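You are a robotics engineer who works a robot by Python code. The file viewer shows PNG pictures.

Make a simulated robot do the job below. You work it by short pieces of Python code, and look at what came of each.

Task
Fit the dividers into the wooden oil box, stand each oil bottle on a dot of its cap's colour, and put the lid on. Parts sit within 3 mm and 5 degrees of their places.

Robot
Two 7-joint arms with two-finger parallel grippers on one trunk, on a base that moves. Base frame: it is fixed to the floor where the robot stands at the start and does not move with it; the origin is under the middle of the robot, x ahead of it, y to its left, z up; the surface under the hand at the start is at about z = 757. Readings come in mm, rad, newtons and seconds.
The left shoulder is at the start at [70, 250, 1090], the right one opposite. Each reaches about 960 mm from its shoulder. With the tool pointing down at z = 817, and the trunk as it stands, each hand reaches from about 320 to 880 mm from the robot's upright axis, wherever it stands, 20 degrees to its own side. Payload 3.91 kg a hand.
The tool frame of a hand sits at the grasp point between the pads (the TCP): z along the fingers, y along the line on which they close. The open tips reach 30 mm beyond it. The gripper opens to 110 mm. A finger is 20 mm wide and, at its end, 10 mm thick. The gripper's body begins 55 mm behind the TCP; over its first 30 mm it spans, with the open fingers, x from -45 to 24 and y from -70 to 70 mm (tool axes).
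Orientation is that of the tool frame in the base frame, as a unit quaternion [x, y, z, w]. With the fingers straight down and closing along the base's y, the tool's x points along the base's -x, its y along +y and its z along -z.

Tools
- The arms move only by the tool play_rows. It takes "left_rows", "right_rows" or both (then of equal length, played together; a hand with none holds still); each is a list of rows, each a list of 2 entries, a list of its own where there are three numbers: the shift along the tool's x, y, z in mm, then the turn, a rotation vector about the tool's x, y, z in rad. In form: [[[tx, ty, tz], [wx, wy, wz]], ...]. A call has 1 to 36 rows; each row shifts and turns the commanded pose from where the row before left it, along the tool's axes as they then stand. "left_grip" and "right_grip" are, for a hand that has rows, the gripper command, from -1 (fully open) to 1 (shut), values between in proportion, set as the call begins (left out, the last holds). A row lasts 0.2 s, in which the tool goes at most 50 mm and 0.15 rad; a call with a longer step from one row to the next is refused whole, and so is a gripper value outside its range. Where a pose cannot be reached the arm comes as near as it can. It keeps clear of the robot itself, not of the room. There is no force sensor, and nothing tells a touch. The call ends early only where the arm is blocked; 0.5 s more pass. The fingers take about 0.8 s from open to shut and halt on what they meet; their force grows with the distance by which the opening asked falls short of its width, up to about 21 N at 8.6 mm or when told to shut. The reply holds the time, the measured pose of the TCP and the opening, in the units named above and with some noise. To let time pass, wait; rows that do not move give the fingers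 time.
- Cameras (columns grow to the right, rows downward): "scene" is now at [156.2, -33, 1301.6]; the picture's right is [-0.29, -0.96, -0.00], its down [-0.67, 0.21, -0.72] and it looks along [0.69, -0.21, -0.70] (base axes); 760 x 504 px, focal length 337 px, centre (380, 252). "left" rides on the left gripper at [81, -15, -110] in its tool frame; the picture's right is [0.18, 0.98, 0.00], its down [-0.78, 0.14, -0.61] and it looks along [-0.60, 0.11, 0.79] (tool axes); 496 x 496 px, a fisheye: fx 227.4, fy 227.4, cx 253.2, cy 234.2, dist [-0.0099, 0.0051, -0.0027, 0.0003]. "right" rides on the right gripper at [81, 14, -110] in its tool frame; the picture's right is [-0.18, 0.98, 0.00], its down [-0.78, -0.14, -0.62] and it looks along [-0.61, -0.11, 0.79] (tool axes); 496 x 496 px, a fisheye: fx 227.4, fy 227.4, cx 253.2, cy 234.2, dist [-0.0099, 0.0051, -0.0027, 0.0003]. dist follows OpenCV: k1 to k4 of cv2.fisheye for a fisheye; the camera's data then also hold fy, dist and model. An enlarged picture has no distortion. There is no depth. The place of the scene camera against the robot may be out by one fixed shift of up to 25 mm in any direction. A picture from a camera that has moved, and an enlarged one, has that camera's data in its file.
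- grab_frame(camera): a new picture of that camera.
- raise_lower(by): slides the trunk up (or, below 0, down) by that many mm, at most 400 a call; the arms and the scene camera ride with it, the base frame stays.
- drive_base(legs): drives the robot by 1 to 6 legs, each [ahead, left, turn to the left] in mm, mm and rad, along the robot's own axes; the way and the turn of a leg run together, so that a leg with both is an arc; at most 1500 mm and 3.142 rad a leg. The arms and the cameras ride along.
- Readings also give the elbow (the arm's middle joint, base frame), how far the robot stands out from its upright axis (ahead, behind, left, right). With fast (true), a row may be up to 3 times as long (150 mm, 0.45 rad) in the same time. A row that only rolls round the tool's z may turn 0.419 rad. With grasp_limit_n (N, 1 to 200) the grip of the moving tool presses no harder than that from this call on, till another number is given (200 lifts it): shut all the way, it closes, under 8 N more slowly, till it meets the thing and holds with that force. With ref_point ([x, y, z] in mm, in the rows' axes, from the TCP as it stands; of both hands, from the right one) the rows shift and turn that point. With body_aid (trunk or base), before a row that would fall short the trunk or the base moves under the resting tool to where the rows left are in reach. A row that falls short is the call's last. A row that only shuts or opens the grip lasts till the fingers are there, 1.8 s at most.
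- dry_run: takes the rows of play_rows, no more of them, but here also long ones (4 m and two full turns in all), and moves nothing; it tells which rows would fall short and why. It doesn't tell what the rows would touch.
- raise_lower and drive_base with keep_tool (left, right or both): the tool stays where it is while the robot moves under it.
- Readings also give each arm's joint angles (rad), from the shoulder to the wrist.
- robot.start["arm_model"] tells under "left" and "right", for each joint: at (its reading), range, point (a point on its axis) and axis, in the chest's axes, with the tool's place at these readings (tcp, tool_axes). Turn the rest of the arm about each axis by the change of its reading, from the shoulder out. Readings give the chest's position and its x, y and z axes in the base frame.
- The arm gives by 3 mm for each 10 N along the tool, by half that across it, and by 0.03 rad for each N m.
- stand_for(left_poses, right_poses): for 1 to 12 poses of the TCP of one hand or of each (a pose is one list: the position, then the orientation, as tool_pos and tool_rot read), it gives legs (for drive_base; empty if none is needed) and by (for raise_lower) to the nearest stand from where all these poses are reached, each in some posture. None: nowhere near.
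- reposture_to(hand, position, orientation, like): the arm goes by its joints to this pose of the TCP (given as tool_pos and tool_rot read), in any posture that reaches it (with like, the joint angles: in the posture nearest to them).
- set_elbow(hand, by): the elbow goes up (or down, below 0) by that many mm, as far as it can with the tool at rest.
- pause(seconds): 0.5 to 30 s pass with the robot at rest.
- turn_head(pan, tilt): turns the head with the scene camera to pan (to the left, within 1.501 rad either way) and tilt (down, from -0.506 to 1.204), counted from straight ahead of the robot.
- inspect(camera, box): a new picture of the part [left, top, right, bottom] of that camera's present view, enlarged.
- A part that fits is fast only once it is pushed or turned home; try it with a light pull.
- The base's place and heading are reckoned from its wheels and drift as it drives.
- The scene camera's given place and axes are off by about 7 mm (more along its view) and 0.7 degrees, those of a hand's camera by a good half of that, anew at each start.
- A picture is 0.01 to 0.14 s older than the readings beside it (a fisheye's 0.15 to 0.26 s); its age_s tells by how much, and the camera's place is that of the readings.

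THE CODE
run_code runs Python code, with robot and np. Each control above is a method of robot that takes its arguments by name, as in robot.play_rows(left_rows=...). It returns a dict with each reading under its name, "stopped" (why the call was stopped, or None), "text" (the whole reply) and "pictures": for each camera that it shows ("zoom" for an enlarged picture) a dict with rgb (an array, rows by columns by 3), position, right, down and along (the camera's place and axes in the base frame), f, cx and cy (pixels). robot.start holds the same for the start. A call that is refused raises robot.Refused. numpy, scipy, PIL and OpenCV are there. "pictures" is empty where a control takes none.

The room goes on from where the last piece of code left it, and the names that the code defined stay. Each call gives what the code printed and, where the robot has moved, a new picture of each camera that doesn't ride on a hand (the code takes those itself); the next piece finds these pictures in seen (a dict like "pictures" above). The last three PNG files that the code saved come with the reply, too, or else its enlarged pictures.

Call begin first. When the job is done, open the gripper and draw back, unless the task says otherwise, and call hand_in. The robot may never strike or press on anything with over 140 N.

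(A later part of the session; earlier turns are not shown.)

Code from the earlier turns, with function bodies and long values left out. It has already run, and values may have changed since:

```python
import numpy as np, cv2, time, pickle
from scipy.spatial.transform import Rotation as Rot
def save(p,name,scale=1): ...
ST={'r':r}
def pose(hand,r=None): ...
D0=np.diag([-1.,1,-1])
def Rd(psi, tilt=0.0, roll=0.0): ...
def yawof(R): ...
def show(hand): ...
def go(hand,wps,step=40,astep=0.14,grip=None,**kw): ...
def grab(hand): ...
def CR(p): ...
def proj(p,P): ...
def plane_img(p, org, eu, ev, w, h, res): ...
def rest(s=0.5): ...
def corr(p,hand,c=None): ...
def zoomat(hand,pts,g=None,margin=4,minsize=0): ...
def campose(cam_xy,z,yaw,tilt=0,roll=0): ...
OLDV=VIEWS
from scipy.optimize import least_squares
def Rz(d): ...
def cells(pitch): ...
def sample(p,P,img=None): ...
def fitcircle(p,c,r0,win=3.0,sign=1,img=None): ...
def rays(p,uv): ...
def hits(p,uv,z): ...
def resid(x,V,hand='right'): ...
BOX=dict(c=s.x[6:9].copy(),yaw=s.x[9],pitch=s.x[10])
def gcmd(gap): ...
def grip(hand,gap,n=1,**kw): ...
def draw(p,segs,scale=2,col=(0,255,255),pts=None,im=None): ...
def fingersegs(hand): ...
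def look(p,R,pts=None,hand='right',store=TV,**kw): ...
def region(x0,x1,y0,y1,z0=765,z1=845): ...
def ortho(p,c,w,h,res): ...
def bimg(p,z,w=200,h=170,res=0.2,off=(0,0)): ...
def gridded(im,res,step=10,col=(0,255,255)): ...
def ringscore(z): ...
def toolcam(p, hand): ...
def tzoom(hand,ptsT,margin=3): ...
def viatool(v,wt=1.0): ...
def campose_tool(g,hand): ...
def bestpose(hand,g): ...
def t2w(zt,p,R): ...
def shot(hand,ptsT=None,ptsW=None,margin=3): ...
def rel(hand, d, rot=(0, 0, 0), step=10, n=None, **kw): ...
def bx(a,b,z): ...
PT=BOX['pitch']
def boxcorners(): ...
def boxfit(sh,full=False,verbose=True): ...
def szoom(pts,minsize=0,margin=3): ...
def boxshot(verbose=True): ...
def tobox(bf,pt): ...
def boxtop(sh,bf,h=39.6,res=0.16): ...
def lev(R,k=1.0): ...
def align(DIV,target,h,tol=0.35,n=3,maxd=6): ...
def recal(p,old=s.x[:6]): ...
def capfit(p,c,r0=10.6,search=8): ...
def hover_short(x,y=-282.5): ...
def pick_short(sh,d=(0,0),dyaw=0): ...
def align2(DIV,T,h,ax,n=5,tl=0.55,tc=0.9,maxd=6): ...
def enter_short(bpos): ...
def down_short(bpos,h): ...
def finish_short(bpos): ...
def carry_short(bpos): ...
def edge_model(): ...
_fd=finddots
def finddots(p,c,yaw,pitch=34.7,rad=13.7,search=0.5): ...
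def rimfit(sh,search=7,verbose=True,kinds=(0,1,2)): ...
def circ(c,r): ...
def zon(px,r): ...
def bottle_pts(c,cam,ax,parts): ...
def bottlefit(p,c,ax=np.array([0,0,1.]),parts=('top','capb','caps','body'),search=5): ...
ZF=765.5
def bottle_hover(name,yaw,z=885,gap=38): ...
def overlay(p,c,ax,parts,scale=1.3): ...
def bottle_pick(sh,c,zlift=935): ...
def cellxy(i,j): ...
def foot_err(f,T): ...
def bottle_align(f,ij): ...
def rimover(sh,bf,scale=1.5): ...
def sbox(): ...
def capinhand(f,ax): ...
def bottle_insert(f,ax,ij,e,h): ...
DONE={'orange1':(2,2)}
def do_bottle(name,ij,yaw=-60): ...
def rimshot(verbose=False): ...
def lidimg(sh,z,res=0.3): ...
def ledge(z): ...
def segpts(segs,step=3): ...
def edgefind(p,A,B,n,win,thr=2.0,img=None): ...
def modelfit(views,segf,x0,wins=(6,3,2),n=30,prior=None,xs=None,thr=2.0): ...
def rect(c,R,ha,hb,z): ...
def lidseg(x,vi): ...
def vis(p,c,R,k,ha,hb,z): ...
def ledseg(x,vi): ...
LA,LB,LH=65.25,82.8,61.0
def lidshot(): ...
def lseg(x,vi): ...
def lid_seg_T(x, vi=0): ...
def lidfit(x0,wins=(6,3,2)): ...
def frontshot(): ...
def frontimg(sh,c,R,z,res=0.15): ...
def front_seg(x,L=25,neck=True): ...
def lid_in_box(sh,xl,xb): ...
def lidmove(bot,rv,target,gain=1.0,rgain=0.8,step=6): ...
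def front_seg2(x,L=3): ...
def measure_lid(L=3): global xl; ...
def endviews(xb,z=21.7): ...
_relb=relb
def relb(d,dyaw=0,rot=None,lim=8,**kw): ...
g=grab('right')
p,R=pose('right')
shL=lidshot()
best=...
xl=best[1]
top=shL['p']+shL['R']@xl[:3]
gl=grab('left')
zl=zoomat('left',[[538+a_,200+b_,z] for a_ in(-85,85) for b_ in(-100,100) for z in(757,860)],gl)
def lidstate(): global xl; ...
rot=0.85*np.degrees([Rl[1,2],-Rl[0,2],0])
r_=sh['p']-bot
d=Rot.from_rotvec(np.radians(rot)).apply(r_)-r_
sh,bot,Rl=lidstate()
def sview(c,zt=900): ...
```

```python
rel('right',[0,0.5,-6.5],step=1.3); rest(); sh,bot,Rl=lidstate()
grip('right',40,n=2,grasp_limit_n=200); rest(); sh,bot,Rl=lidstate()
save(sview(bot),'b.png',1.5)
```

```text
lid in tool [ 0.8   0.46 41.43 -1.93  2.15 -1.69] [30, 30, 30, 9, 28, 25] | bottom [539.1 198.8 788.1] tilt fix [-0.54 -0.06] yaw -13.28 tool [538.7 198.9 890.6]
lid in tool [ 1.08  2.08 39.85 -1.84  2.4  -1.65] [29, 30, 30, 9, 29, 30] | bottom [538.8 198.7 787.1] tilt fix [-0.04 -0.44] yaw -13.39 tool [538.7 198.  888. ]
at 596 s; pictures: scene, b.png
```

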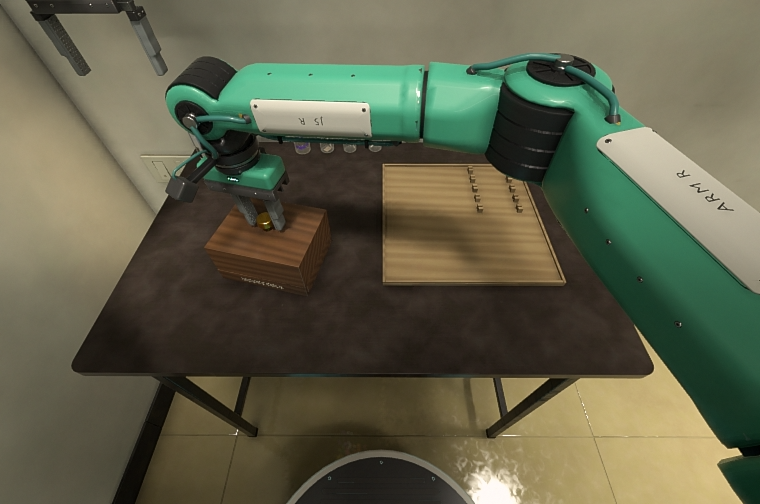

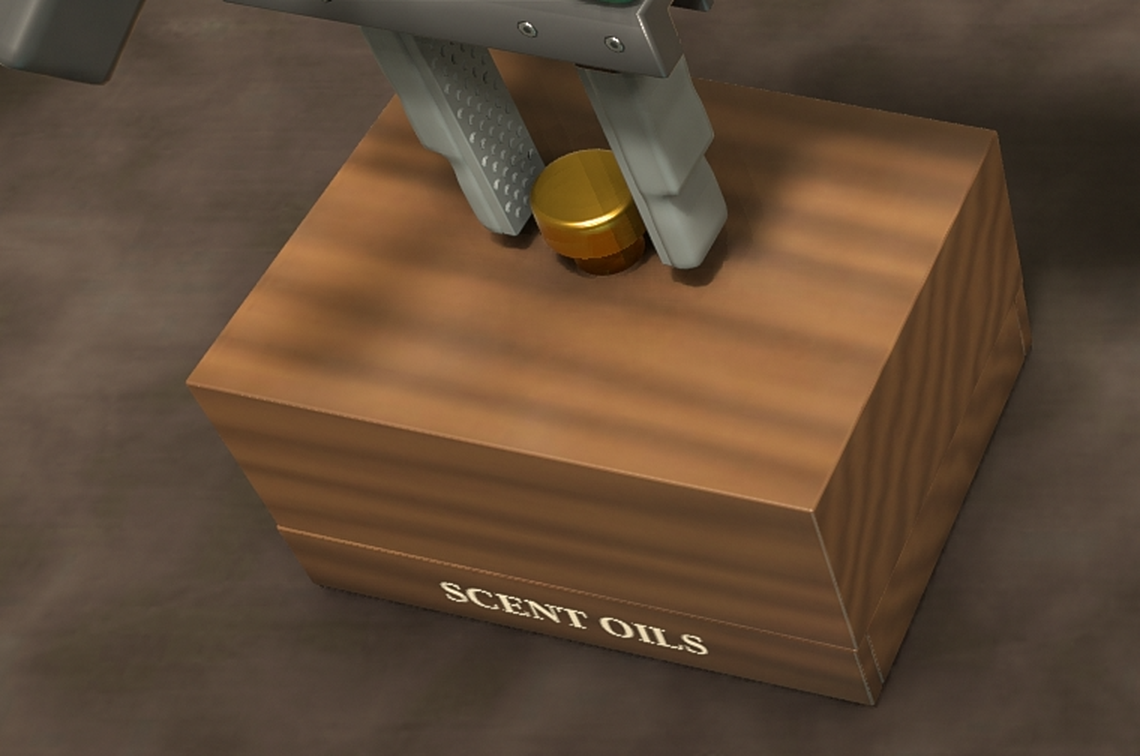

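```python
p0=corr(viatool(OLDV[0],0.5)['z'],'right'); d_=_fd(p0,np.array([430,151,765.7]),-16.5,PT,13.55,6); ks=list(d_); uv=np.array([d_[k][0] for k in ks])
s_=least_squares(lambda x:(proj(p0,x[:3]+cells(PT)[ks]@Rz(x[3]).T)-uv).ravel(),[430,151,765.7,-16.5]); print('start pose',s_.x,len(ks)); START=s_.x
REST=np.array([519.05,131.45]); print('apart',np.linalg.norm(START[:2]-REST))
Rt=Rd(-13.4)
go('right',[([538.8,198.7,890],Rt)],step=4); rest(); xl=np.array([0,0,42,0,0,0.]); sh,bot,Rl=lidstate()
top=bot+Rl@[0,0,LH]; d=top+[0,0,34.5]-sh['p']; assert np.linalg.norm(d)<12
rel('right',d,rot=lev(sh['R'],0.6),step=3); rest(); xl[2]=34.5; sh,bot,Rl=lidstate()
grip('right',0,n=2); rest(); show('right'); sh,bot,Rl=lidstate()
save(sview(bot),'b.png',1.2)
```

```text
start pose [431.498 149.999 766.279 -16.775] 12
apart 89.49540713190426
lid in tool [ 0.11  0.94 42.68  0.47  0.55 -0.3 ] [29, 30, 30, 5, 28, 30] | bottom [538.7 198.4 787.1] tilt fix [ 0.02 -0.53] yaw -13.39 tool [539.  197.2 890.8]
lid in tool [ 0.24 -0.04 34.51  0.64  0.48 -0.32] [29, 30, 30, 10, 29, 30] | bottom [538.6 198.  787.1] tilt fix [ 0.18 -0.53] yaw -13.40 tool [539.3 198.  882.6]
right p [539.2 198.1 882.9] yaw -13.73 z [ 0.004  0.004 -1.   ] gap 27.2 q [ 1.57 -0.16 -1.6   1.27 -1.57  1.53 -1.48] elb [ 464. -169. 1087.] t 600.0 
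lid in tool [ 0.42 -0.07 34.44  0.14  0.34 -0.35] [30, 30, 30, 9, 27, 25] | bottom [538.8 198.3 787.1] tilt fix [-0.19 -0.27] yaw -13.37 tool [539.4 197.9 882.6]
at 600 s; pictures: scene, b.png
```

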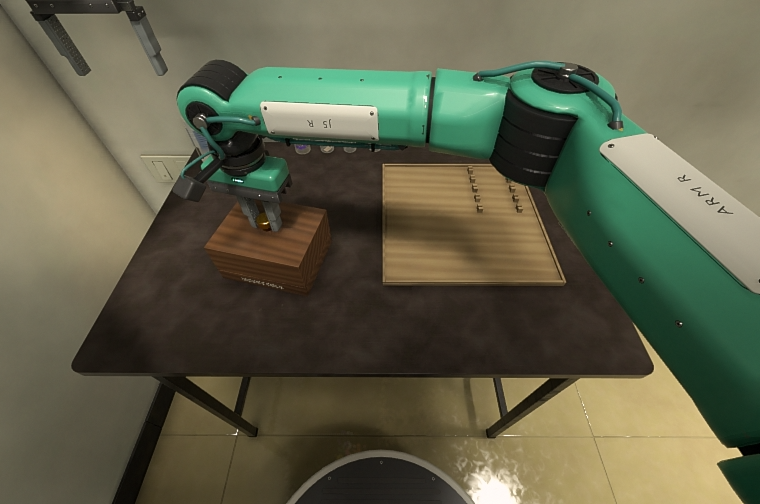

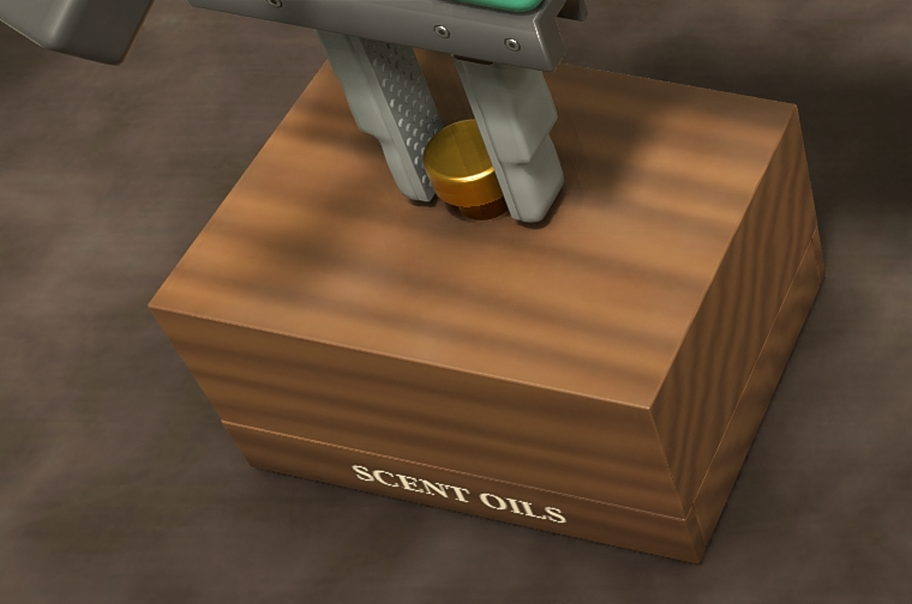

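```python
GOAL=(START[:2]+REST)/2; print(GOAL)
def slide(dist):
    global sh,bot,Rl
    d=GOAL-bot[:2]; n=np.linalg.norm(d); assert n<100
    d=d/n*min(dist,n); rel('right',[d[0],d[1],0],step=1.5); rest(); sh,bot,Rl=lidstate()
slide(20); save(sview(bot),'b.png',1.2)
```

```text
[475.274 140.724]
lid in tool [ 0.03  0.5  34.69  0.15  0.17 -0.66] [30, 30, 30, 11, 26, 24] | bottom [526.6 188.6 789.1] tilt fix [-0.48  0.18] yaw -13.09 tool [526.1 187.2 884.7]
at 604 s; pictures: scene, b.png
```

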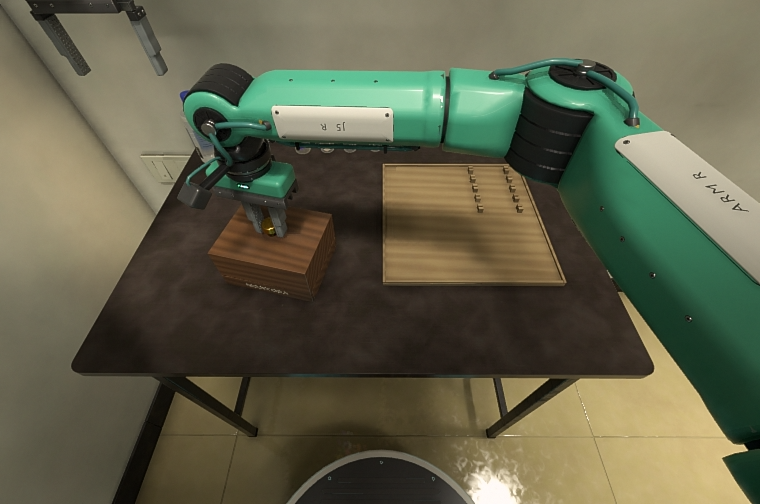

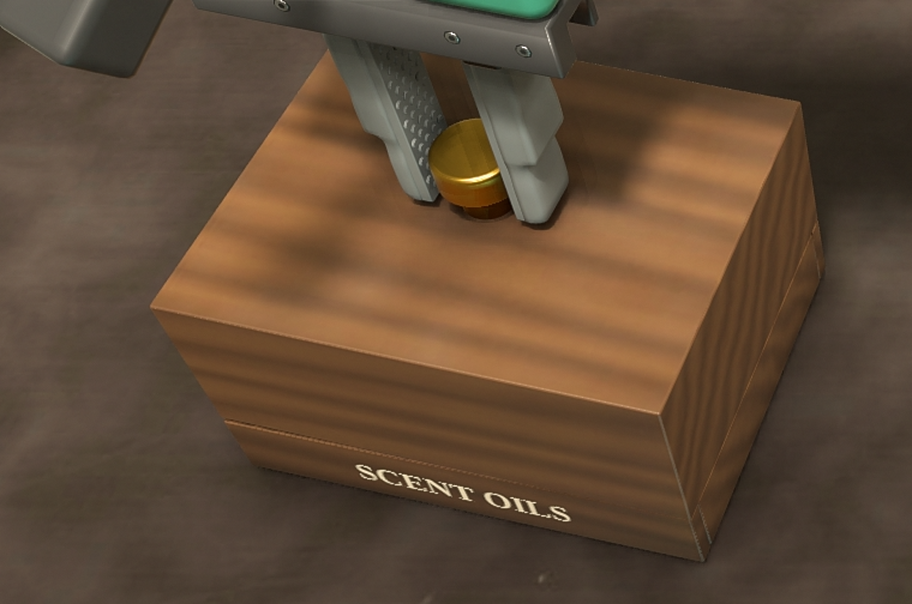

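```python
for k in range(5):
    if np.linalg.norm(GOAL-bot[:2])<1.2: break
    slide(25)
    if abs(xl[2]-34.5)>2.5 or abs(bot[2]-787.5)>4: print('check'); break
show('right'); save(sview(bot),'b.png',1.2)
```

```text
lid in tool [-0.47  0.5  34.37 -0.25  0.2  -1.42] [30, 30, 30, 11, 27, 24] | bottom [509.  172.2 788.4] tilt fix [-0.7   0.08] yaw -12.44 tool [508.2 170.9 883.7]
lid in tool [-1.09  0.44 34.05 -0.41 -0.22 -2.39] [30, 30, 30, 13, 27, 23] | bottom [492.3 154.5 789.9] tilt fix [-0.65  0.58] yaw -11.40 tool [490.3 153.5 884.9]
lid in tool [-1.57 -2.46 32.68 -4.7   0.97 -4.18] [30, 30, 17, 27, 2, 2] | bottom [474.2 141.7 791.3] tilt fix [-5.15  0.17] yaw -9.62 tool [472.9 138.8 884.7]
lid in tool [-1.79  0.38 33.75 -0.23 -1.12 -3.62] [30, 30, 29, 8, 26, 23] | bottom [476.1 139.3 790. ] tilt fix [-0.42  1.22] yaw -10.15 tool [472.9 138.6 884.7]
lid in tool [-1.88  0.69 34.09  0.22 -0.86 -3.58] [28, 30, 29, 8, 30, 30] | bottom [475.8 138.5 789.1] tilt fix [-0.01  0.93] yaw -10.14 tool [472.7 138.  884.2]
right p [473.  137.7 884.6] yaw -13.73 z [ 0.003  0.008 -1.   ] gap 27.5 q [ 1.57  0.01 -1.6   1.64 -1.58  1.53 -1.27] elb [ 469. -236. 1090.] t 618.1
at 618 s; pictures: scene, b.png
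```

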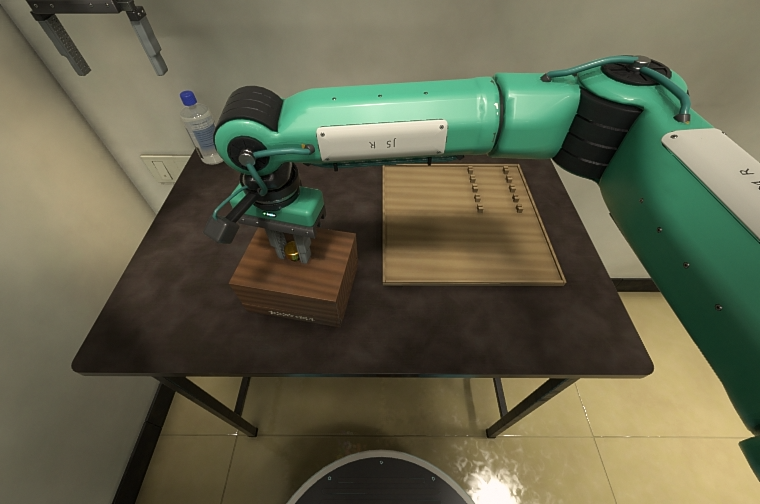

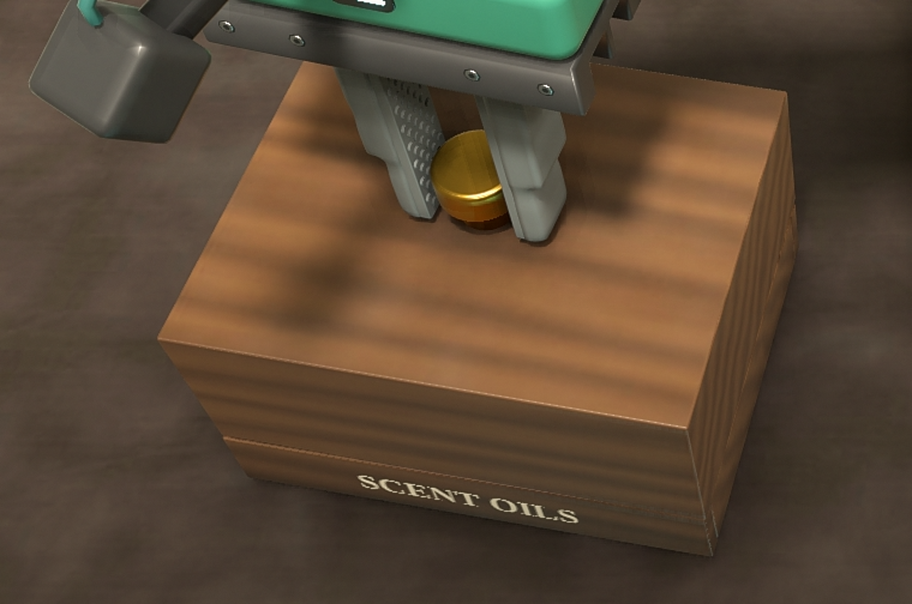

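```python
grip('right',42,n=2); rest(); sh,bot,Rl=lidstate()
yawL=np.degrees(np.arctan2(Rl[1,0],Rl[0,0])); assert abs(yawL+10.1)<1.5
c_=bot+Rl@[0,0,LH]*0.5; d=np.r_[(bot+Rl@[0,0,LH])[:2],882.5]-sh['p']; assert np.linalg.norm(d)<8
rel('right',d,rot=lev(sh['R'],0.6)+[0,0,yawL-yawof(sh['R'])],step=3); rest(); xl=np.array([0,0,34.5,0,0,0]); sh,bot,Rl=lidstate()
grip('right',0,n=2); rest(); sh,bot,Rl=lidstate(); SEAT=(bot.copy(),Rl.copy(),sh['p'].copy())
rel('right',[0,0,22],step=2.5); rest(); sh,bot,Rl=lidstate()
save(sview(bot),'b.png',1.2)
```

```text
lid in tool [-3.61  3.55 34.59  0.05  0.4  -3.6 ] [30, 30, 30, 13, 27, 22] | bottom [474.9 140.2 787.5] tilt fix [ 0.14 -0.46] yaw -10.15 tool [471.  137.9 883.1]
lid in tool [-0.41 -0.35 33.97  0.3   0.22 -0.04] [30, 30, 30, 6, 28, 22] | bottom [475.3 140.3 787.1] tilt fix [ 0.05 -0.35] yaw -10.07 tool [475.3 140.6 882.1]
lid in tool [-0.47  0.2  34.03  0.35  0.26 -0.02] [29, 30, 30, 2, 29, 30] | bottom [475.3 140.5 787.1] tilt fix [ 0.16 -0.46] yaw -10.09 tool [475.4 140.5 882.1]
lid in tool [-0.42  0.02 33.95  0.07  0.08 -0.07] [30, 30, 30, 8, 26, 22] | bottom [475.2 140.8 808.7] tilt fix [-0.06 -0.23] yaw -10.09 tool [475.1 140.8 903.7]
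at 625 s; pictures: scene, b.png
```

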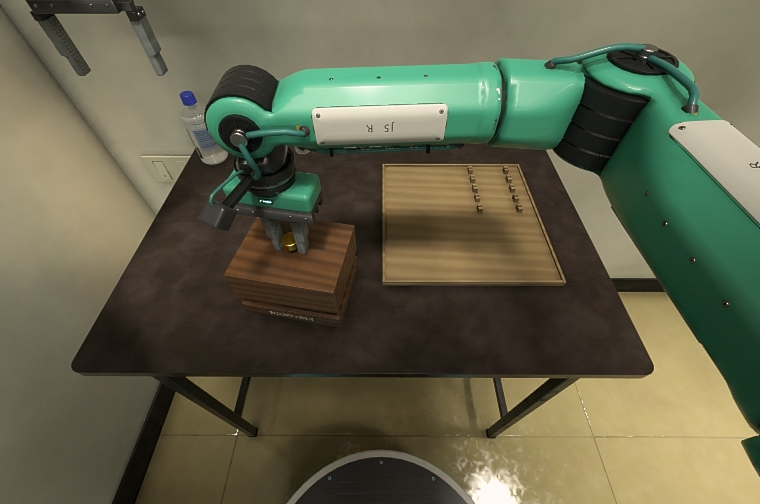

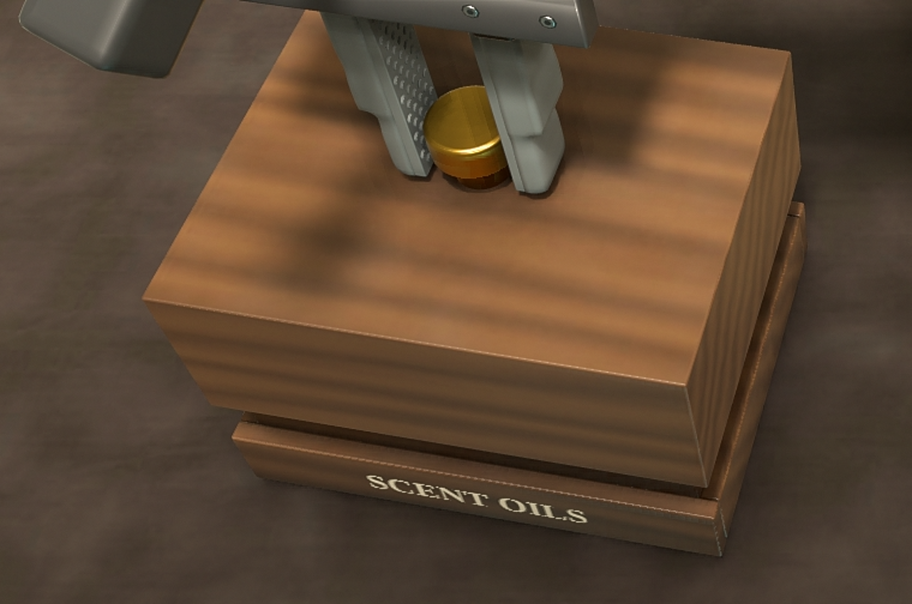

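```python
BOX['c'][:]=[475.3,140.5,765.4]; BOX['yaw']=-10.09
xb0=np.r_[BOX['c'],BOX['yaw']]; REF=endviews(xb0); save(REF,'c.png')
rel('right',[0,0,58],step=8); rest(); sh,bot,Rl=lidstate(); assert bot[2]>858
go('right',[(bx(140,0,962),Rd(BOX['yaw']))],step=15); rest(); show('right')
shB=shot('right',ptsW=[bx(a,b,z) for a in(-68,68) for b in(-85,85) for z in(785,805)]); bf=rimfit(shB,search=4)
for n,ij in DONE.items():
    c=bf['c']+bf['R']@[*cellxy(*ij),73.9]; f_=capfit(shB['w'],c,10.45,4)
    print(n,ij,(bf['R'].T@(f_[0]-c))[:2].round(1),round(f_[1],1),f_[2])
save(gridded(plane_img(shB['w'],bf['c']+[0,0,39.6],-bf['R'][:,1],-bf['R'][:,0],185,150,0.16)[0],0.16),'a.png')
save(sbox(),'b.png',1.6)
```

```text
lid in tool [-0.52  0.19 34.21  0.34  0.31 -0.04] [29, 30, 30, 10, 27, 30] | bottom [475.9 139.6 866.2] tilt fix [ 0.13 -0.53] yaw -10.14 tool [476.  139.5 961.4]
right p [614.3 116.  963.8] yaw -10.18 z [ 0.002  0.002 -1.   ] gap 27.4 q [ 1.66 -0.   -1.52  1.22 -1.5   1.64 -1.73] elb [ 465. -227. 1129.] t 630.0 
rim n 303 259 [477.39 141.24 767.08 -10.11]
orange1 (2, 2) [1.4 1.9] 10.3 56
pink1 (2, 3) [1.8 2.4] 10.3 61
white1 (1, 3) [2.1 2.1] 10.4 64
white2 (2, 1) [1.2 1.9] 10.6 61
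purple2 (2, 0) [1.3 1.2] 10.2 54
lemon2 (1, 2) [1.3 2. ] 10.3 52
green1 (0, 3) [2.3 2.2] 9.0 63
pink2 (1, 1) [1. 2.] 10.3 56
purple1 (0, 2) [2.3 1.8] 9.2 60
green2 (1, 0) [2.1 1.3] 10.2 52
orange2 (0, 1) [2.8 1.4] 9.7 50
lemon1 (0, 0) [0.7 1.5] 10.3 69
at 630 s; pictures: scene, c.png, a.png, b.png
```

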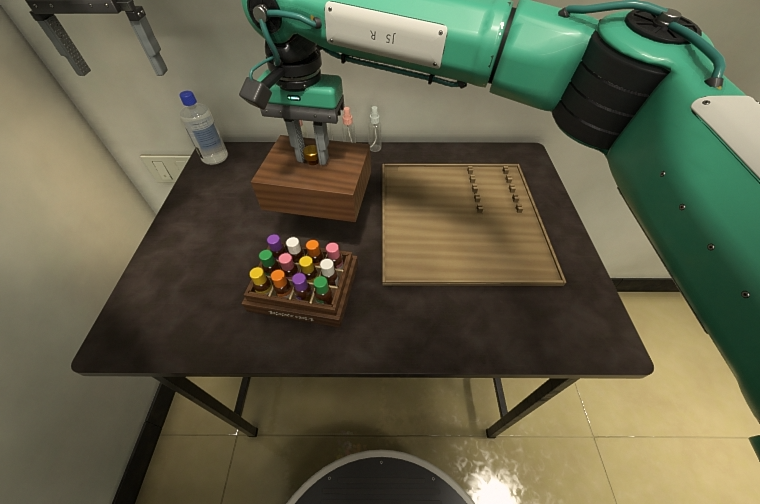

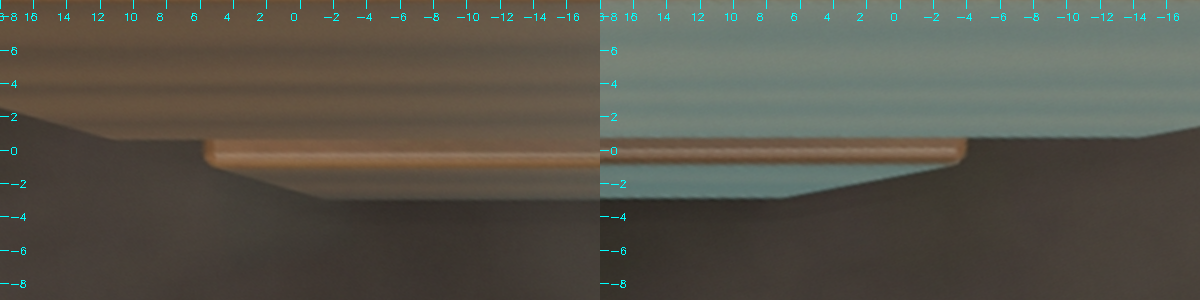

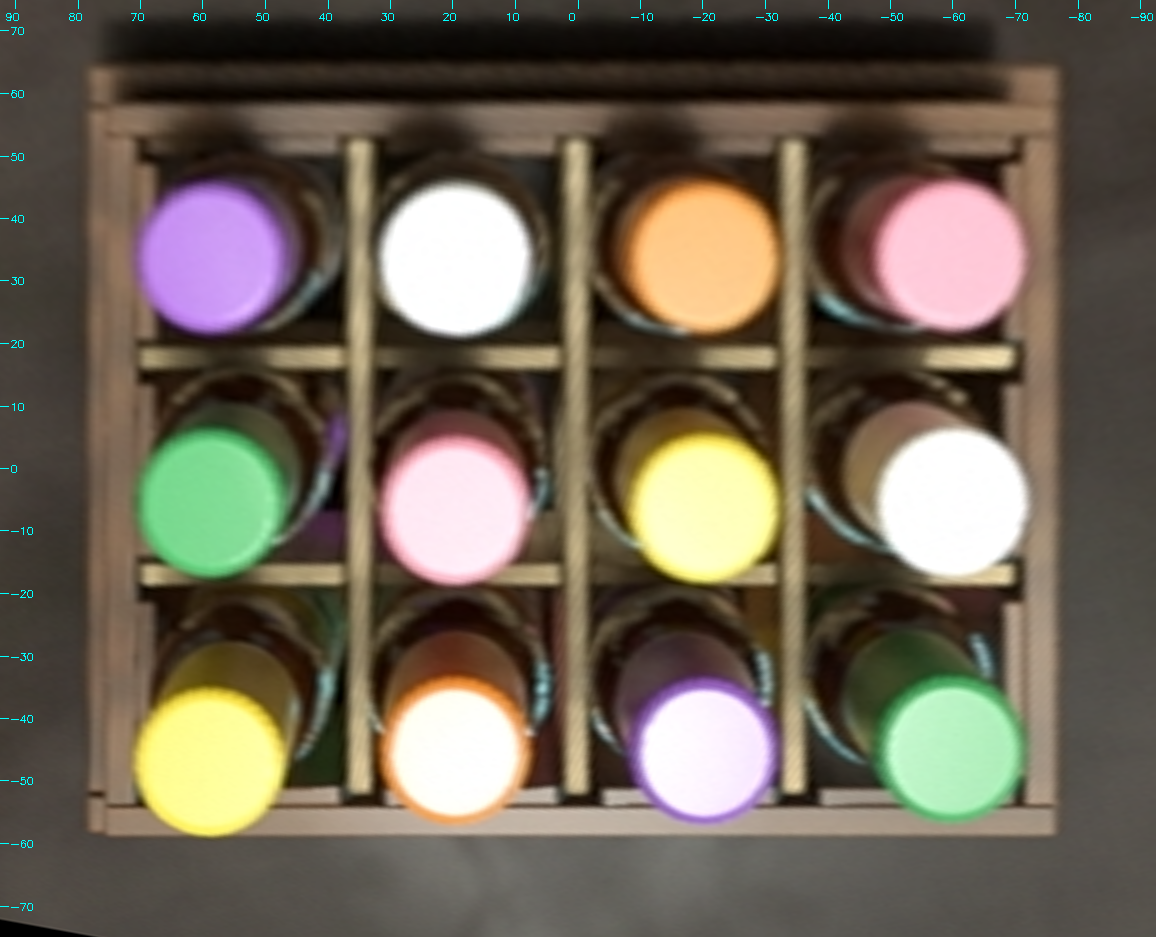

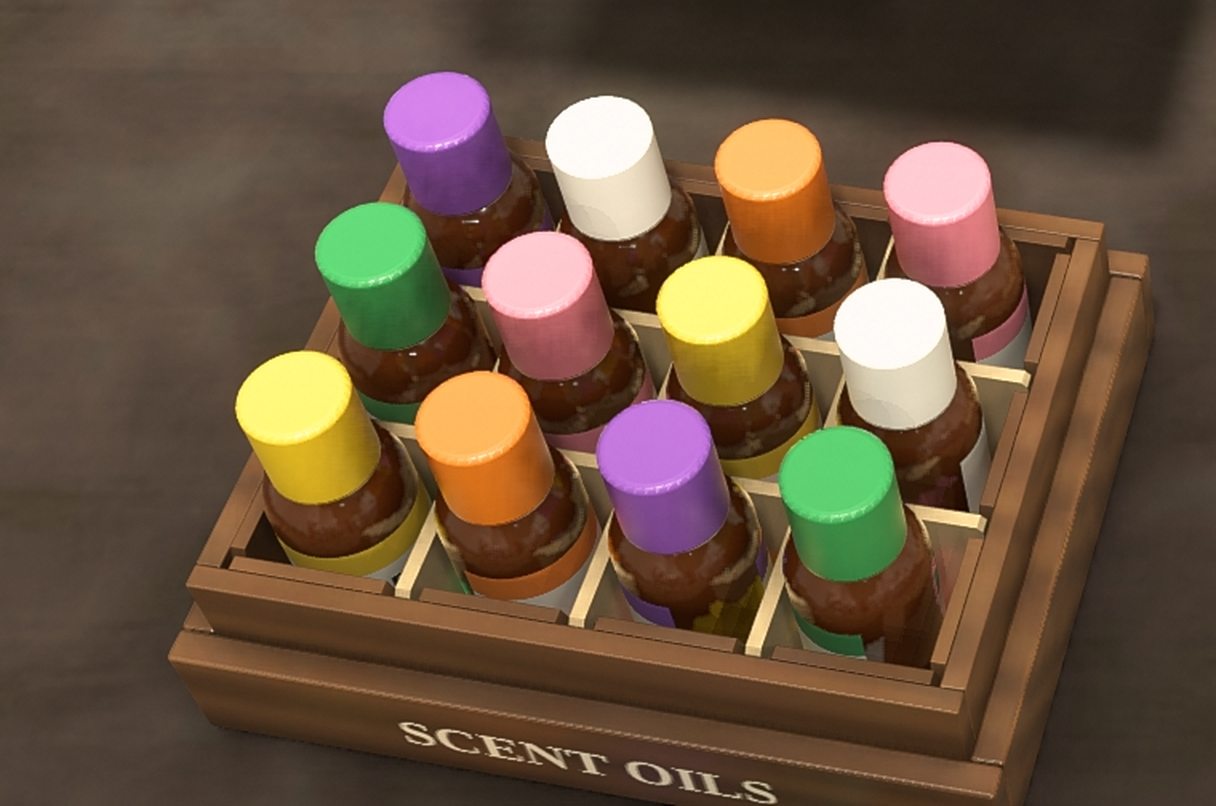

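```python
go('right',[([652.5,-97,955],Rd(-1.3)),([652.5,-97,875],Rd(-1.3),12)],step=18,astep=0.05); rest(); sh,bot,Rl=lidstate()
dz=765.0-bot[2]; assert -22<dz<-6
rel('right',[0,0,dz+3],step=4); rel('right',[0,0,-3.5],step=1.2); rest(); sh,bot,Rl=lidstate()
assert bot[2]<767.5
grip('right',44,n=2); rel('right',[0,0,40],step=10); rel('right',[0,0,45],step=25); LIDPARK=bot.copy()
def survey():
    p,R=pose('right'); 
    if p[2]<935: go('right',[([p[0],p[1],940],R)])
    p,R=campose(BOX['c'][:2],925,BOX['yaw'],22); go('right',[(p,R)],grip=gcmd(100),astep=0.149); rest()
    shB=shot('right',ptsW=[bx(a,b,z) for a in(-66,66) for b in(-83,83) for z in(790,805)]); bf=rimfit(shB,search=4); out={}
    for n,ij in DONE.items():
        c=bf['c']+bf['R']@[*cellxy(*ij),73.9]; f_=capfit(shB['w'],c,10.45,4); out[n]=(bf['R'].T@(f_[0]-c))[:2]
        print(n,ij,out[n].round(1),'|%.1f|'%np.linalg.norm(out[n]),round(f_[1],1),f_[2])
    save(gridded(plane_img(shB['w'],bf['c']+[0,0,39.6],-bf['R'][:,1],-bf['R'][:,0],185,150,0.16)[0],0.16),'a.png'); return out,bf
OFF,bf=survey()
```

```text
lid in tool [-0.48 -0.06 34.   -0.1   0.09 -0.08] [29, 30, 30, 30, 25, 30] | bottom [652.6 -96.3 778.1] tilt fix [-0.13 -0.19] yaw -1.17 tool [652.4 -96.4 873.1]
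lid in tool [-0.47  0.02 34.02 -0.02  0.16 -0.07] [29, 30, 30, 30, 26, 30] | bottom [652.8 -95.1 764.6] tilt fix [-0.08 -0.36] yaw -1.21 tool [652.9 -95.2 859.6]
rim n 316 263 [476.86 141.23 767.06 -10.  ]
orange1 (2, 2) [1.3 1.9] |2.3| 10.3 69
pink1 (2, 3) [1.6 2.4] |2.9| 10.3 71
white1 (1, 3) [2.1 2.1] |2.9| 10.4 69
white2 (2, 1) [0.9 1.7] |1.9| 10.4 60
purple2 (2, 0) [-2.  -2.2] |3.0| 10.6 28
lemon2 (1, 2) [1.2 1.9] |2.3| 10.4 56
green1 (0, 3) [2.5 2.2] |3.3| 10.2 70
pink2 (1, 1) [0.9 1.4] |1.7| 10.4 71
purple1 (0, 2) [2.1 1.7] |2.7| 10.3 65
green2 (1, 0) [1.9 0.9] |2.1| 10.3 68
orange2 (0, 1) [2.2 1.7] |2.8| 10.3 65
lemon1 (0, 0) [0.6 1. ] |1.2| 10.3 70
at 642 s; pictures: scene, a.png
```

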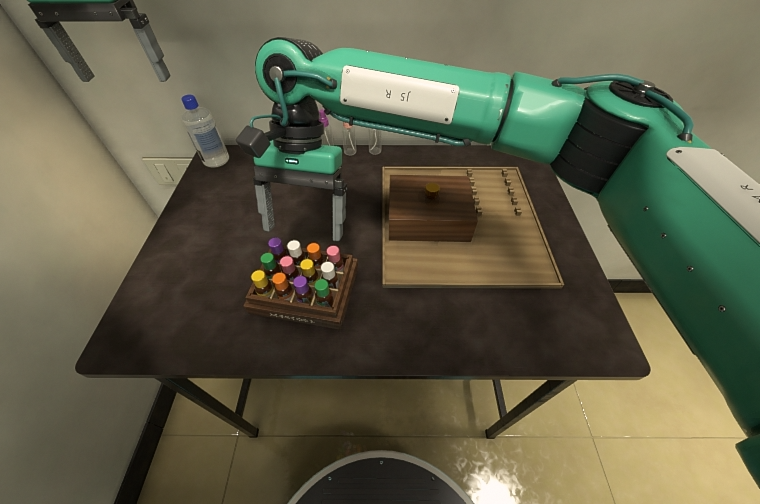

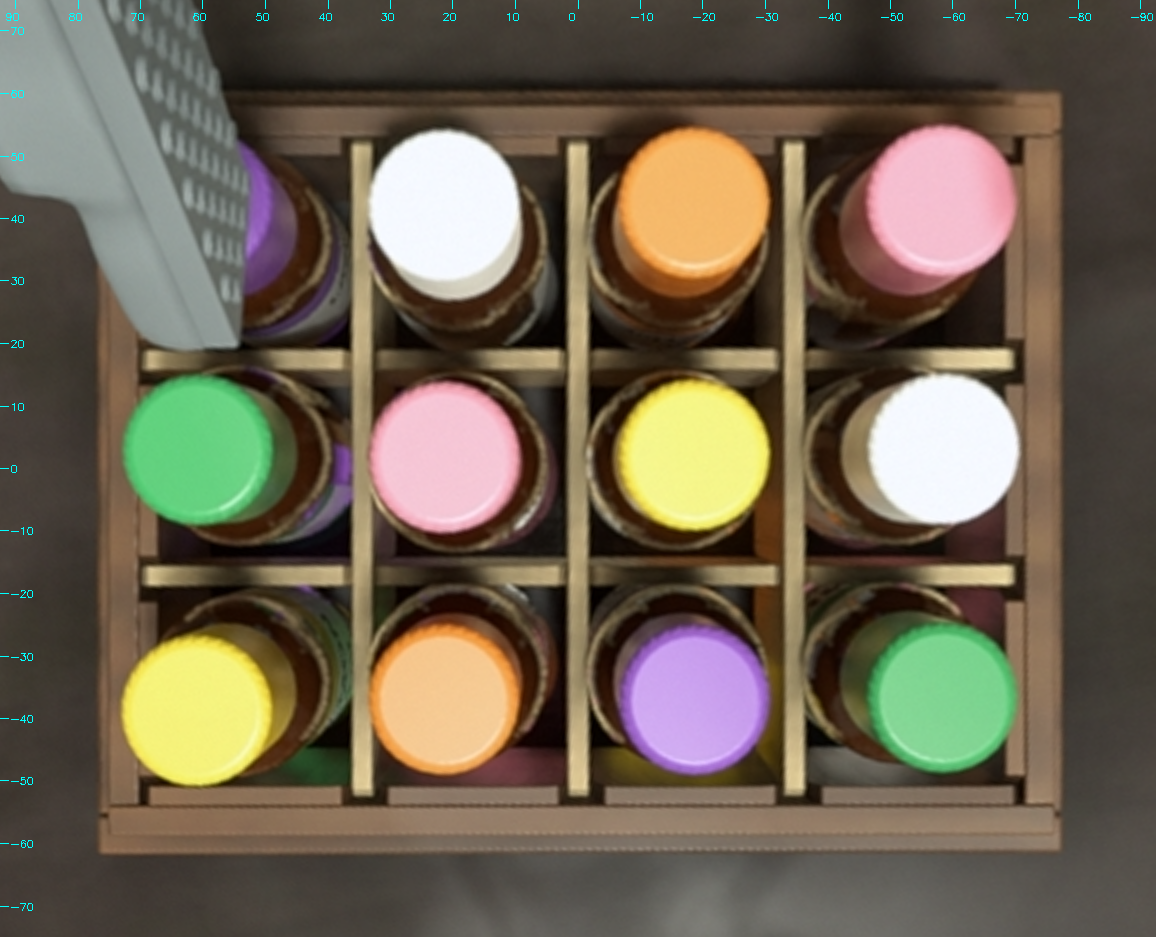

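```python
TOPS=[]
for yaw in(BOX['yaw'],BOX['yaw']-90):
    p,R=campose(BOX['c'][:2],950,yaw,5); go('right',[(p,R)],grip=gcmd(34),astep=0.149); rest()
    sh=shot('right',ptsW=[bx(a,b,z) for a in(-64,64) for b in(-80,80) for z in(805,)]); TOPS.append(sh)
def fixed_seg(x,vi=0):
    c=np.array(x[:3]); R=Rz(x[3]); q=lambda a,b,z:c+R@[a,b,z]
    S=rect(c,R,65.3,82.7,21.7)
    return S
ims=[]
for sh in TOPS:
    b01=rimfit(sh,search=3,kinds=(0,1)); b012=rimfit(sh,search=3)
    x,info=modelfit([sh['w']],fixed_seg,[*b012['c'],b012['yaw']],wins=(2,1.5)); print('ledge',x.round(2),info)
    ims.append(gridded(plane_img(sh['w'],b01['c']+[0,0,39.6],-b01['R'][:,1],-b01['R'][:,0],180,140,0.16)[0],0.16))
save(ims[0],'a.png'); save(ims[1],'b.png')
```

```text
rim n 231 73 [475.95 139.46 765.59 -10.03]
rim n 307 244 [476.62 141.24 766.98 -10.05]
ledge [476.42 140.54 765.84  -9.94] [(0, 0, 19, 0.03), (0, 1, 30, -0.02), (0, 2, 30, 0.08), (0, 3, 30, 0.03)]
rim n 173 110 [475.6  139.37 766.75  -9.94]
rim n 289 275 [476.19 140.36 764.88  -9.98]
ledge [476.13 140.01 766.07  -9.93] [(0, 0, 30, -0.02), (0, 1, 17, -0.1), (0, 2, 29, 0.05), (0, 3, 29, -0.09)]
at 647 s; pictures: scene, a.png, b.png
```

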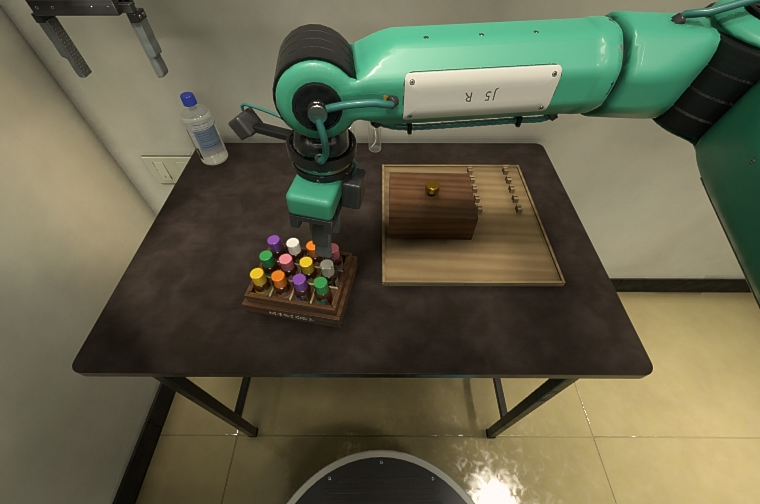

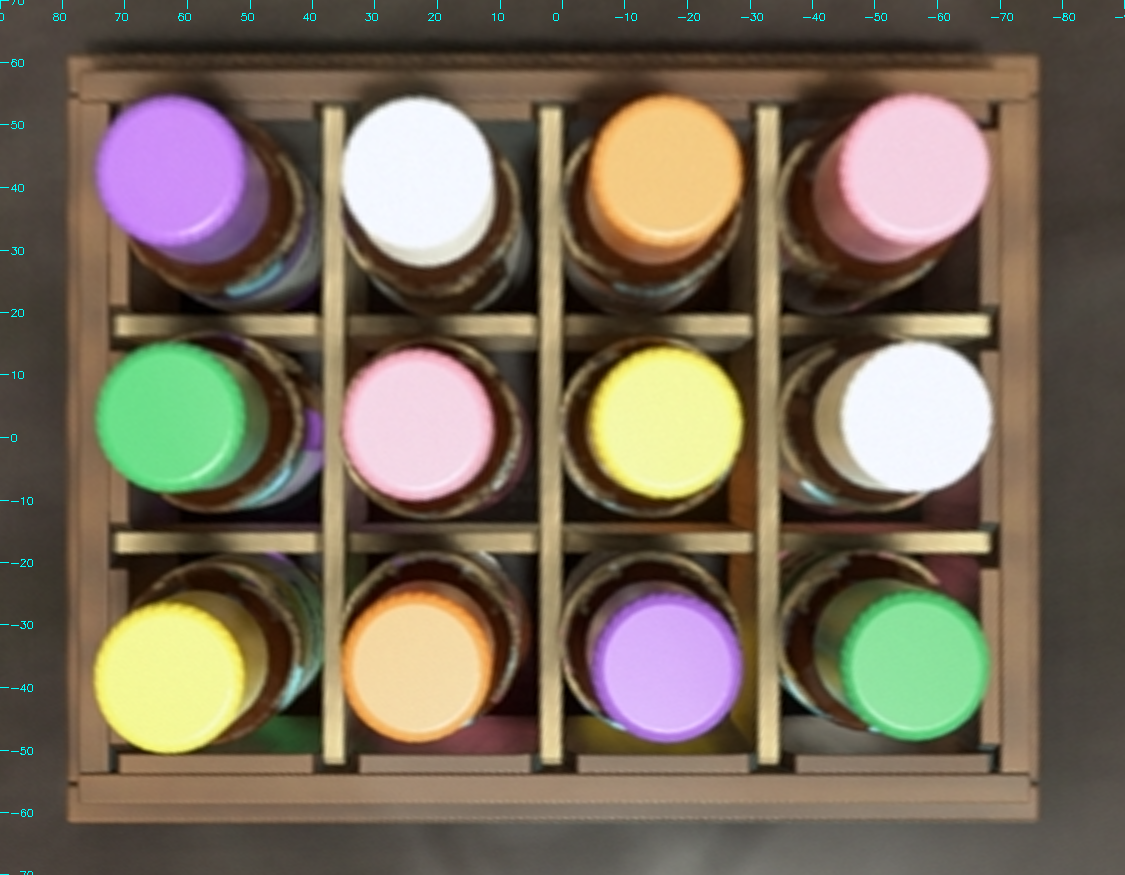

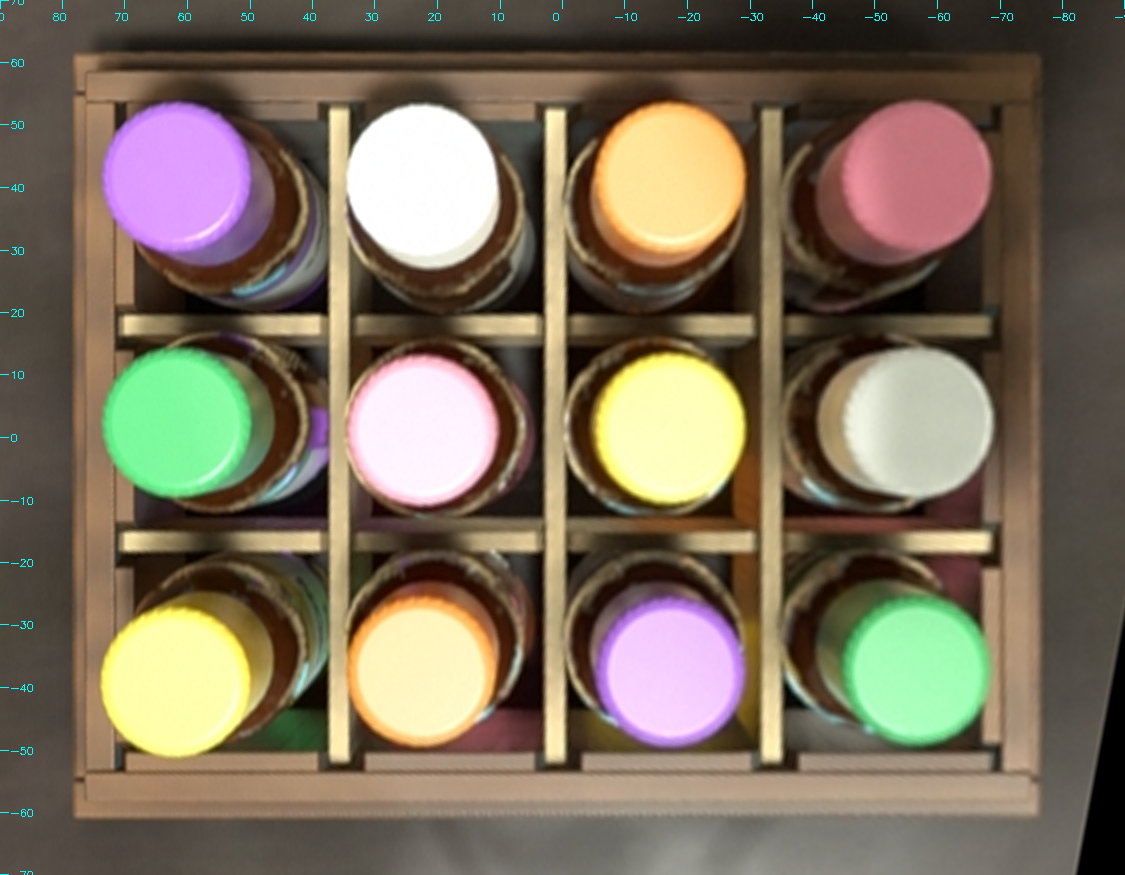

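```python
BOX['c'][:]=[476.1,140.4,765.6]; BOX['yaw']=-9.97
EP,EN,EK=edge_model(); EP[EK==2]+=abs(EN[EK==2])*0.45
OFF['purple2']=np.array([1.3,1.2])
def recenter(name,dyaw=-45):
    ij=DONE[name]; T=cellxy(*ij); Rr=Rd(BOX['yaw']+dyaw); c0=bx(*(T+OFF[name]+0.3),ZF)
    p,R=pose('right')
    go('right',[([p[0],p[1],max(p[2],888)],R),([c0[0],c0[1],886],Rr)],grip=gcmd(29),astep=0.149,step=30); rest()
    sh=shot('right',ptsW=[c0+[x,y,z_] for x in(-20,20) for y in(-20,20) for z_ in(35,77)])
    c,info=bottlefit(sh['w'],c0,parts=('top','capb','caps'),search=3); d=c[:2]-sh['p'][:2]; print(name,'cap offset from tool',d.round(1),info)
    if np.linalg.norm(d)>6 or info.get(0,(0,))[0]+info.get(1,(0,))[0]<34: print('bad hover'); save(overlay(sh['w'],c,np.array([0,0,1.]),('top','capb','caps')),'c.png'); return False
    d-=sh['R'][:2,2]*22
    rel('right',[d[0],d[1],-6]); rel('right',[0,0,852.5-sh['p'][2]+6],step=7)
    grip('right',0,n=1); rest()
    if not 17<ST['r']['right_finger_gap']<22.5: print('bad grip'); return False
    sh,bf=rimshot(); zf=0.5*(bf['tp'][2]+sh['p'][2]-ZF); ax=sh['R'].T@np.array([0,0,1.]); ax[1]=0; ax/=np.linalg.norm(ax)
    f,info,b=capinhand(np.array([0,0,zf]),ax); print('  in hand',f.round(2),info)
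    if abs(f[0])>2.8 or abs(f[1])>1.3: print('bad in-hand'); return False
    good,e,h,sh,bf=foot_err(f,T)
    if not good or np.linalg.norm(e)>5: print('bad rim'); return False
    relb([0,0,3]); relb([-e[0],-e[1],0]); rest()
    for k in range(4):
        good,e,h,sh,bf=foot_err(f,T)
        if not good or np.linalg.norm(e)>5: print('bad rim'); return False
        if np.linalg.norm(e)<0.8 or k==3: break
        relb([-0.6*e[0],-0.6*e[1],0]); rest()
    assert 0<h<6
    relb([-0.3*e[0],-0.3*e[1],-h-1.0],step=2); rest(); good,e,h,sh,bf=foot_err(f,T)
    if h>1.8: print('not down'); return False
    grip('right',28,n=2); rel('right',[0,0,36],step=9); return True
p,R=pose('right'); go('right',[([480,120,930],Rd(-55))])
print(recenter('pink1')); save(sbox(),'b.png',1.3)
```

```text
pink1 cap offset from tool [-0.9 -1.2] {0: (30, -0.05), 1: (30, -0.05), 2: (7, 0.08)}
  in hand [ 1.55  0.29 86.68] {0: (27, 0.11), 1: (29, 0.1)}
  box [477.1 140.1 765.8] -10.0 (238, 271) err [2.11 3.17] h -0.2 tz [0.001 0.001]
  box [476.6 140.3 764.9] -10.0 (258, 314) err [-0.85 -0.16] h 2.9 tz [0.001 0.001]
  box [477.4 140.9 765.3] -10.0 (247, 311) err [ 0.11 -0.1 ] h 2.7 tz [0.002 0.002]
  box [476.6 140.  764.9] -10.0 (237, 314) err [-0.07  0.29] h -0.1 tz [ 0.002 -0.   ]
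True
at 660 s; pictures: scene, b.png
```

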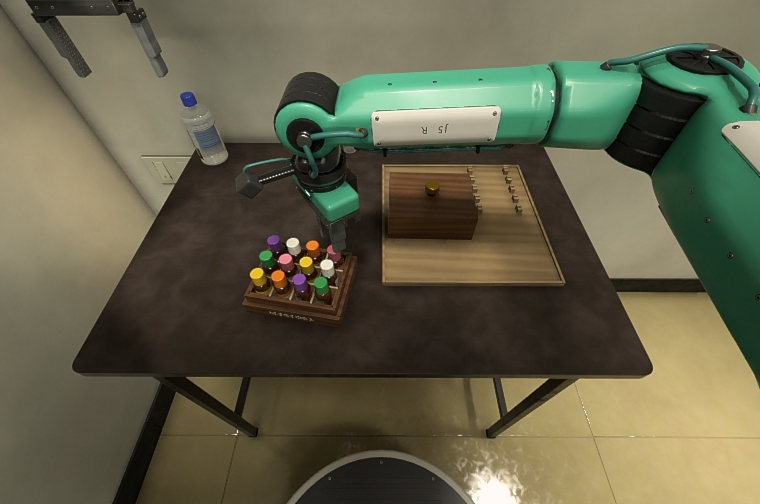

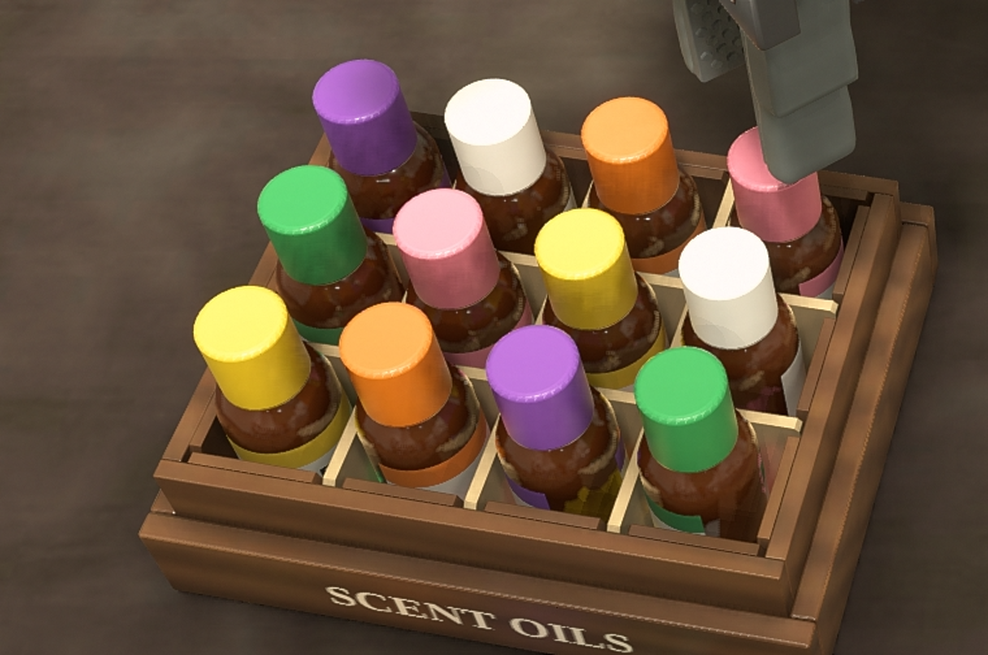

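```python
for n in ['white1','green1','purple1','lemon2','orange1']:
    if not recenter(n): print('STOP',n); break
save(sbox(),'b.png',1.3)
```

```text
white1 cap offset from tool [ 1.2 -0.3] {0: (30, -0.0), 1: (30, -0.01), 2: (8, 0.05)}
  in hand [ 0.56  0.49 86.31] {0: (24, -0.06), 1: (29, -0.04)}
  box [476.4 140.2 765. ] -10.1 (238, 280) err [2.83 2.98] h 0.3 tz [-0.002  0.004]
  box [476.5 140.3 766. ] -10.0 (204, 294) err [0.15 0.88] h 3.8 tz [-0.002  0.004]
  box [476.5 140.4 766. ] -9.9 (211, 294) err [-0.04  0.82] h 3.8 tz [-0.002  0.004]
  box [476.1 140.7 765.5] -9.9 (211, 292) err [-0.77 -0.45] h 3.6 tz [-0.002  0.005]
  box [477.  140.5 765.3] -9.9 (222, 294) err [ 0.2  -0.36] h 3.6 tz [-0.002  0.004]
  box [476.8 140.7 765.6] -9.9 (207, 324) err [-0.   -0.07] h 0.2 tz [-0.     0.006]
green1 cap offset from tool [ 0.4 -0.3] {0: (30, -0.05), 1: (29, -0.05), 2: (7, 0.09)}
  in hand [ 2.31  0.56 86.36] {0: (26, 0.18), 1: (29, 0.07)}
  box [476.5 140.2 764.2] -10.0 (156, 274) err [2.31 2.8 ] h 0.6 tz [ 0.003 -0.007]
  box [476.  140.3 764.9] -10.0 (153, 289) err [ 1.14 -0.05] h 3.5 tz [ 0.003 -0.005]
  box [476.5 140.8 765. ] -10.0 (149, 295) err [ 0.1  -0.37] h 4.6 tz [ 0.004 -0.006]
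  box [475.8 140.5 765.2] -10.0 (157, 318) err [-0.06 -0.81] h 0.2 tz [ 0.006 -0.005]
purple1 cap offset from tool [1.1 1.2] {0: (30, -0.1), 1: (30, -0.1), 2: (6, 0.1)}
  in hand [-0.58  0.35 86.44] {0: (24, -0.19), 1: (29, -0.06)}
  box [477.  140.6 764.1] -9.9 (123, 258) err [2.85 2.93] h 0.7 tz [-0.003  0.003]
  box [476.8 141.6 765.2] -10.0 (122, 257) err [0.14 1.14] h 2.8 tz [-0.001  0.003]
  box [476.6 141.  764.8] -10.0 (126, 266) err [0.17 0.45] h 2.7 tz [-0.001  0.002]
  box [476.7 140.6 764.9] -10.0 (197, 258) err [0.08 0.09] h 0.4 tz [-0.001  0.002]
lemon2 cap offset from tool [ 0.1 -1.2] {0: (30, -0.09), 1: (28, -0.06), 2: (8, 0.04)}
  in hand [-0.85  0.52 87.77] {0: (24, -0.2), 1: (29, -0.08)}
  box [477.  140.6 765.1] -10.0 (219, 289) err [1.38 2.11] h 0.2 tz [ 0.001 -0.003]
  box [476.2 140.  765. ] -10.0 (229, 279) err [ 0.66 -0.23] h 3.5 tz [ 0.002 -0.003]
  box [476.5 140.7 765.2] -10.0 (229, 280) err [ 0.54 -0.46] h 0.0 tz [ 0.002 -0.003]
orange1 cap offset from tool [ 0.9 -1.7] {0: (30, -0.05), 1: (30, -0.05), 2: (8, 0.05)}
  in hand [ 2.72  0.41 86.88] {0: (26, -0.13), 1: (29, -0.06)}
  box [476.3 141.3 766.1] -9.9 (313, 251) err [1.83 2.27] h -0.3 tz [-0.004  0.002]
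  box [475.8 139.9 765.6] -10.0 (261, 253) err [-0.09  0.17] h 2.4 tz [-0.002  0.001]
  box [477.  139.9 765.3] -10.0 (270, 238) err [-0.2   0.65] h -0.1 tz [-0.001 -0.   ]
at 713 s; pictures: scene, b.png
```

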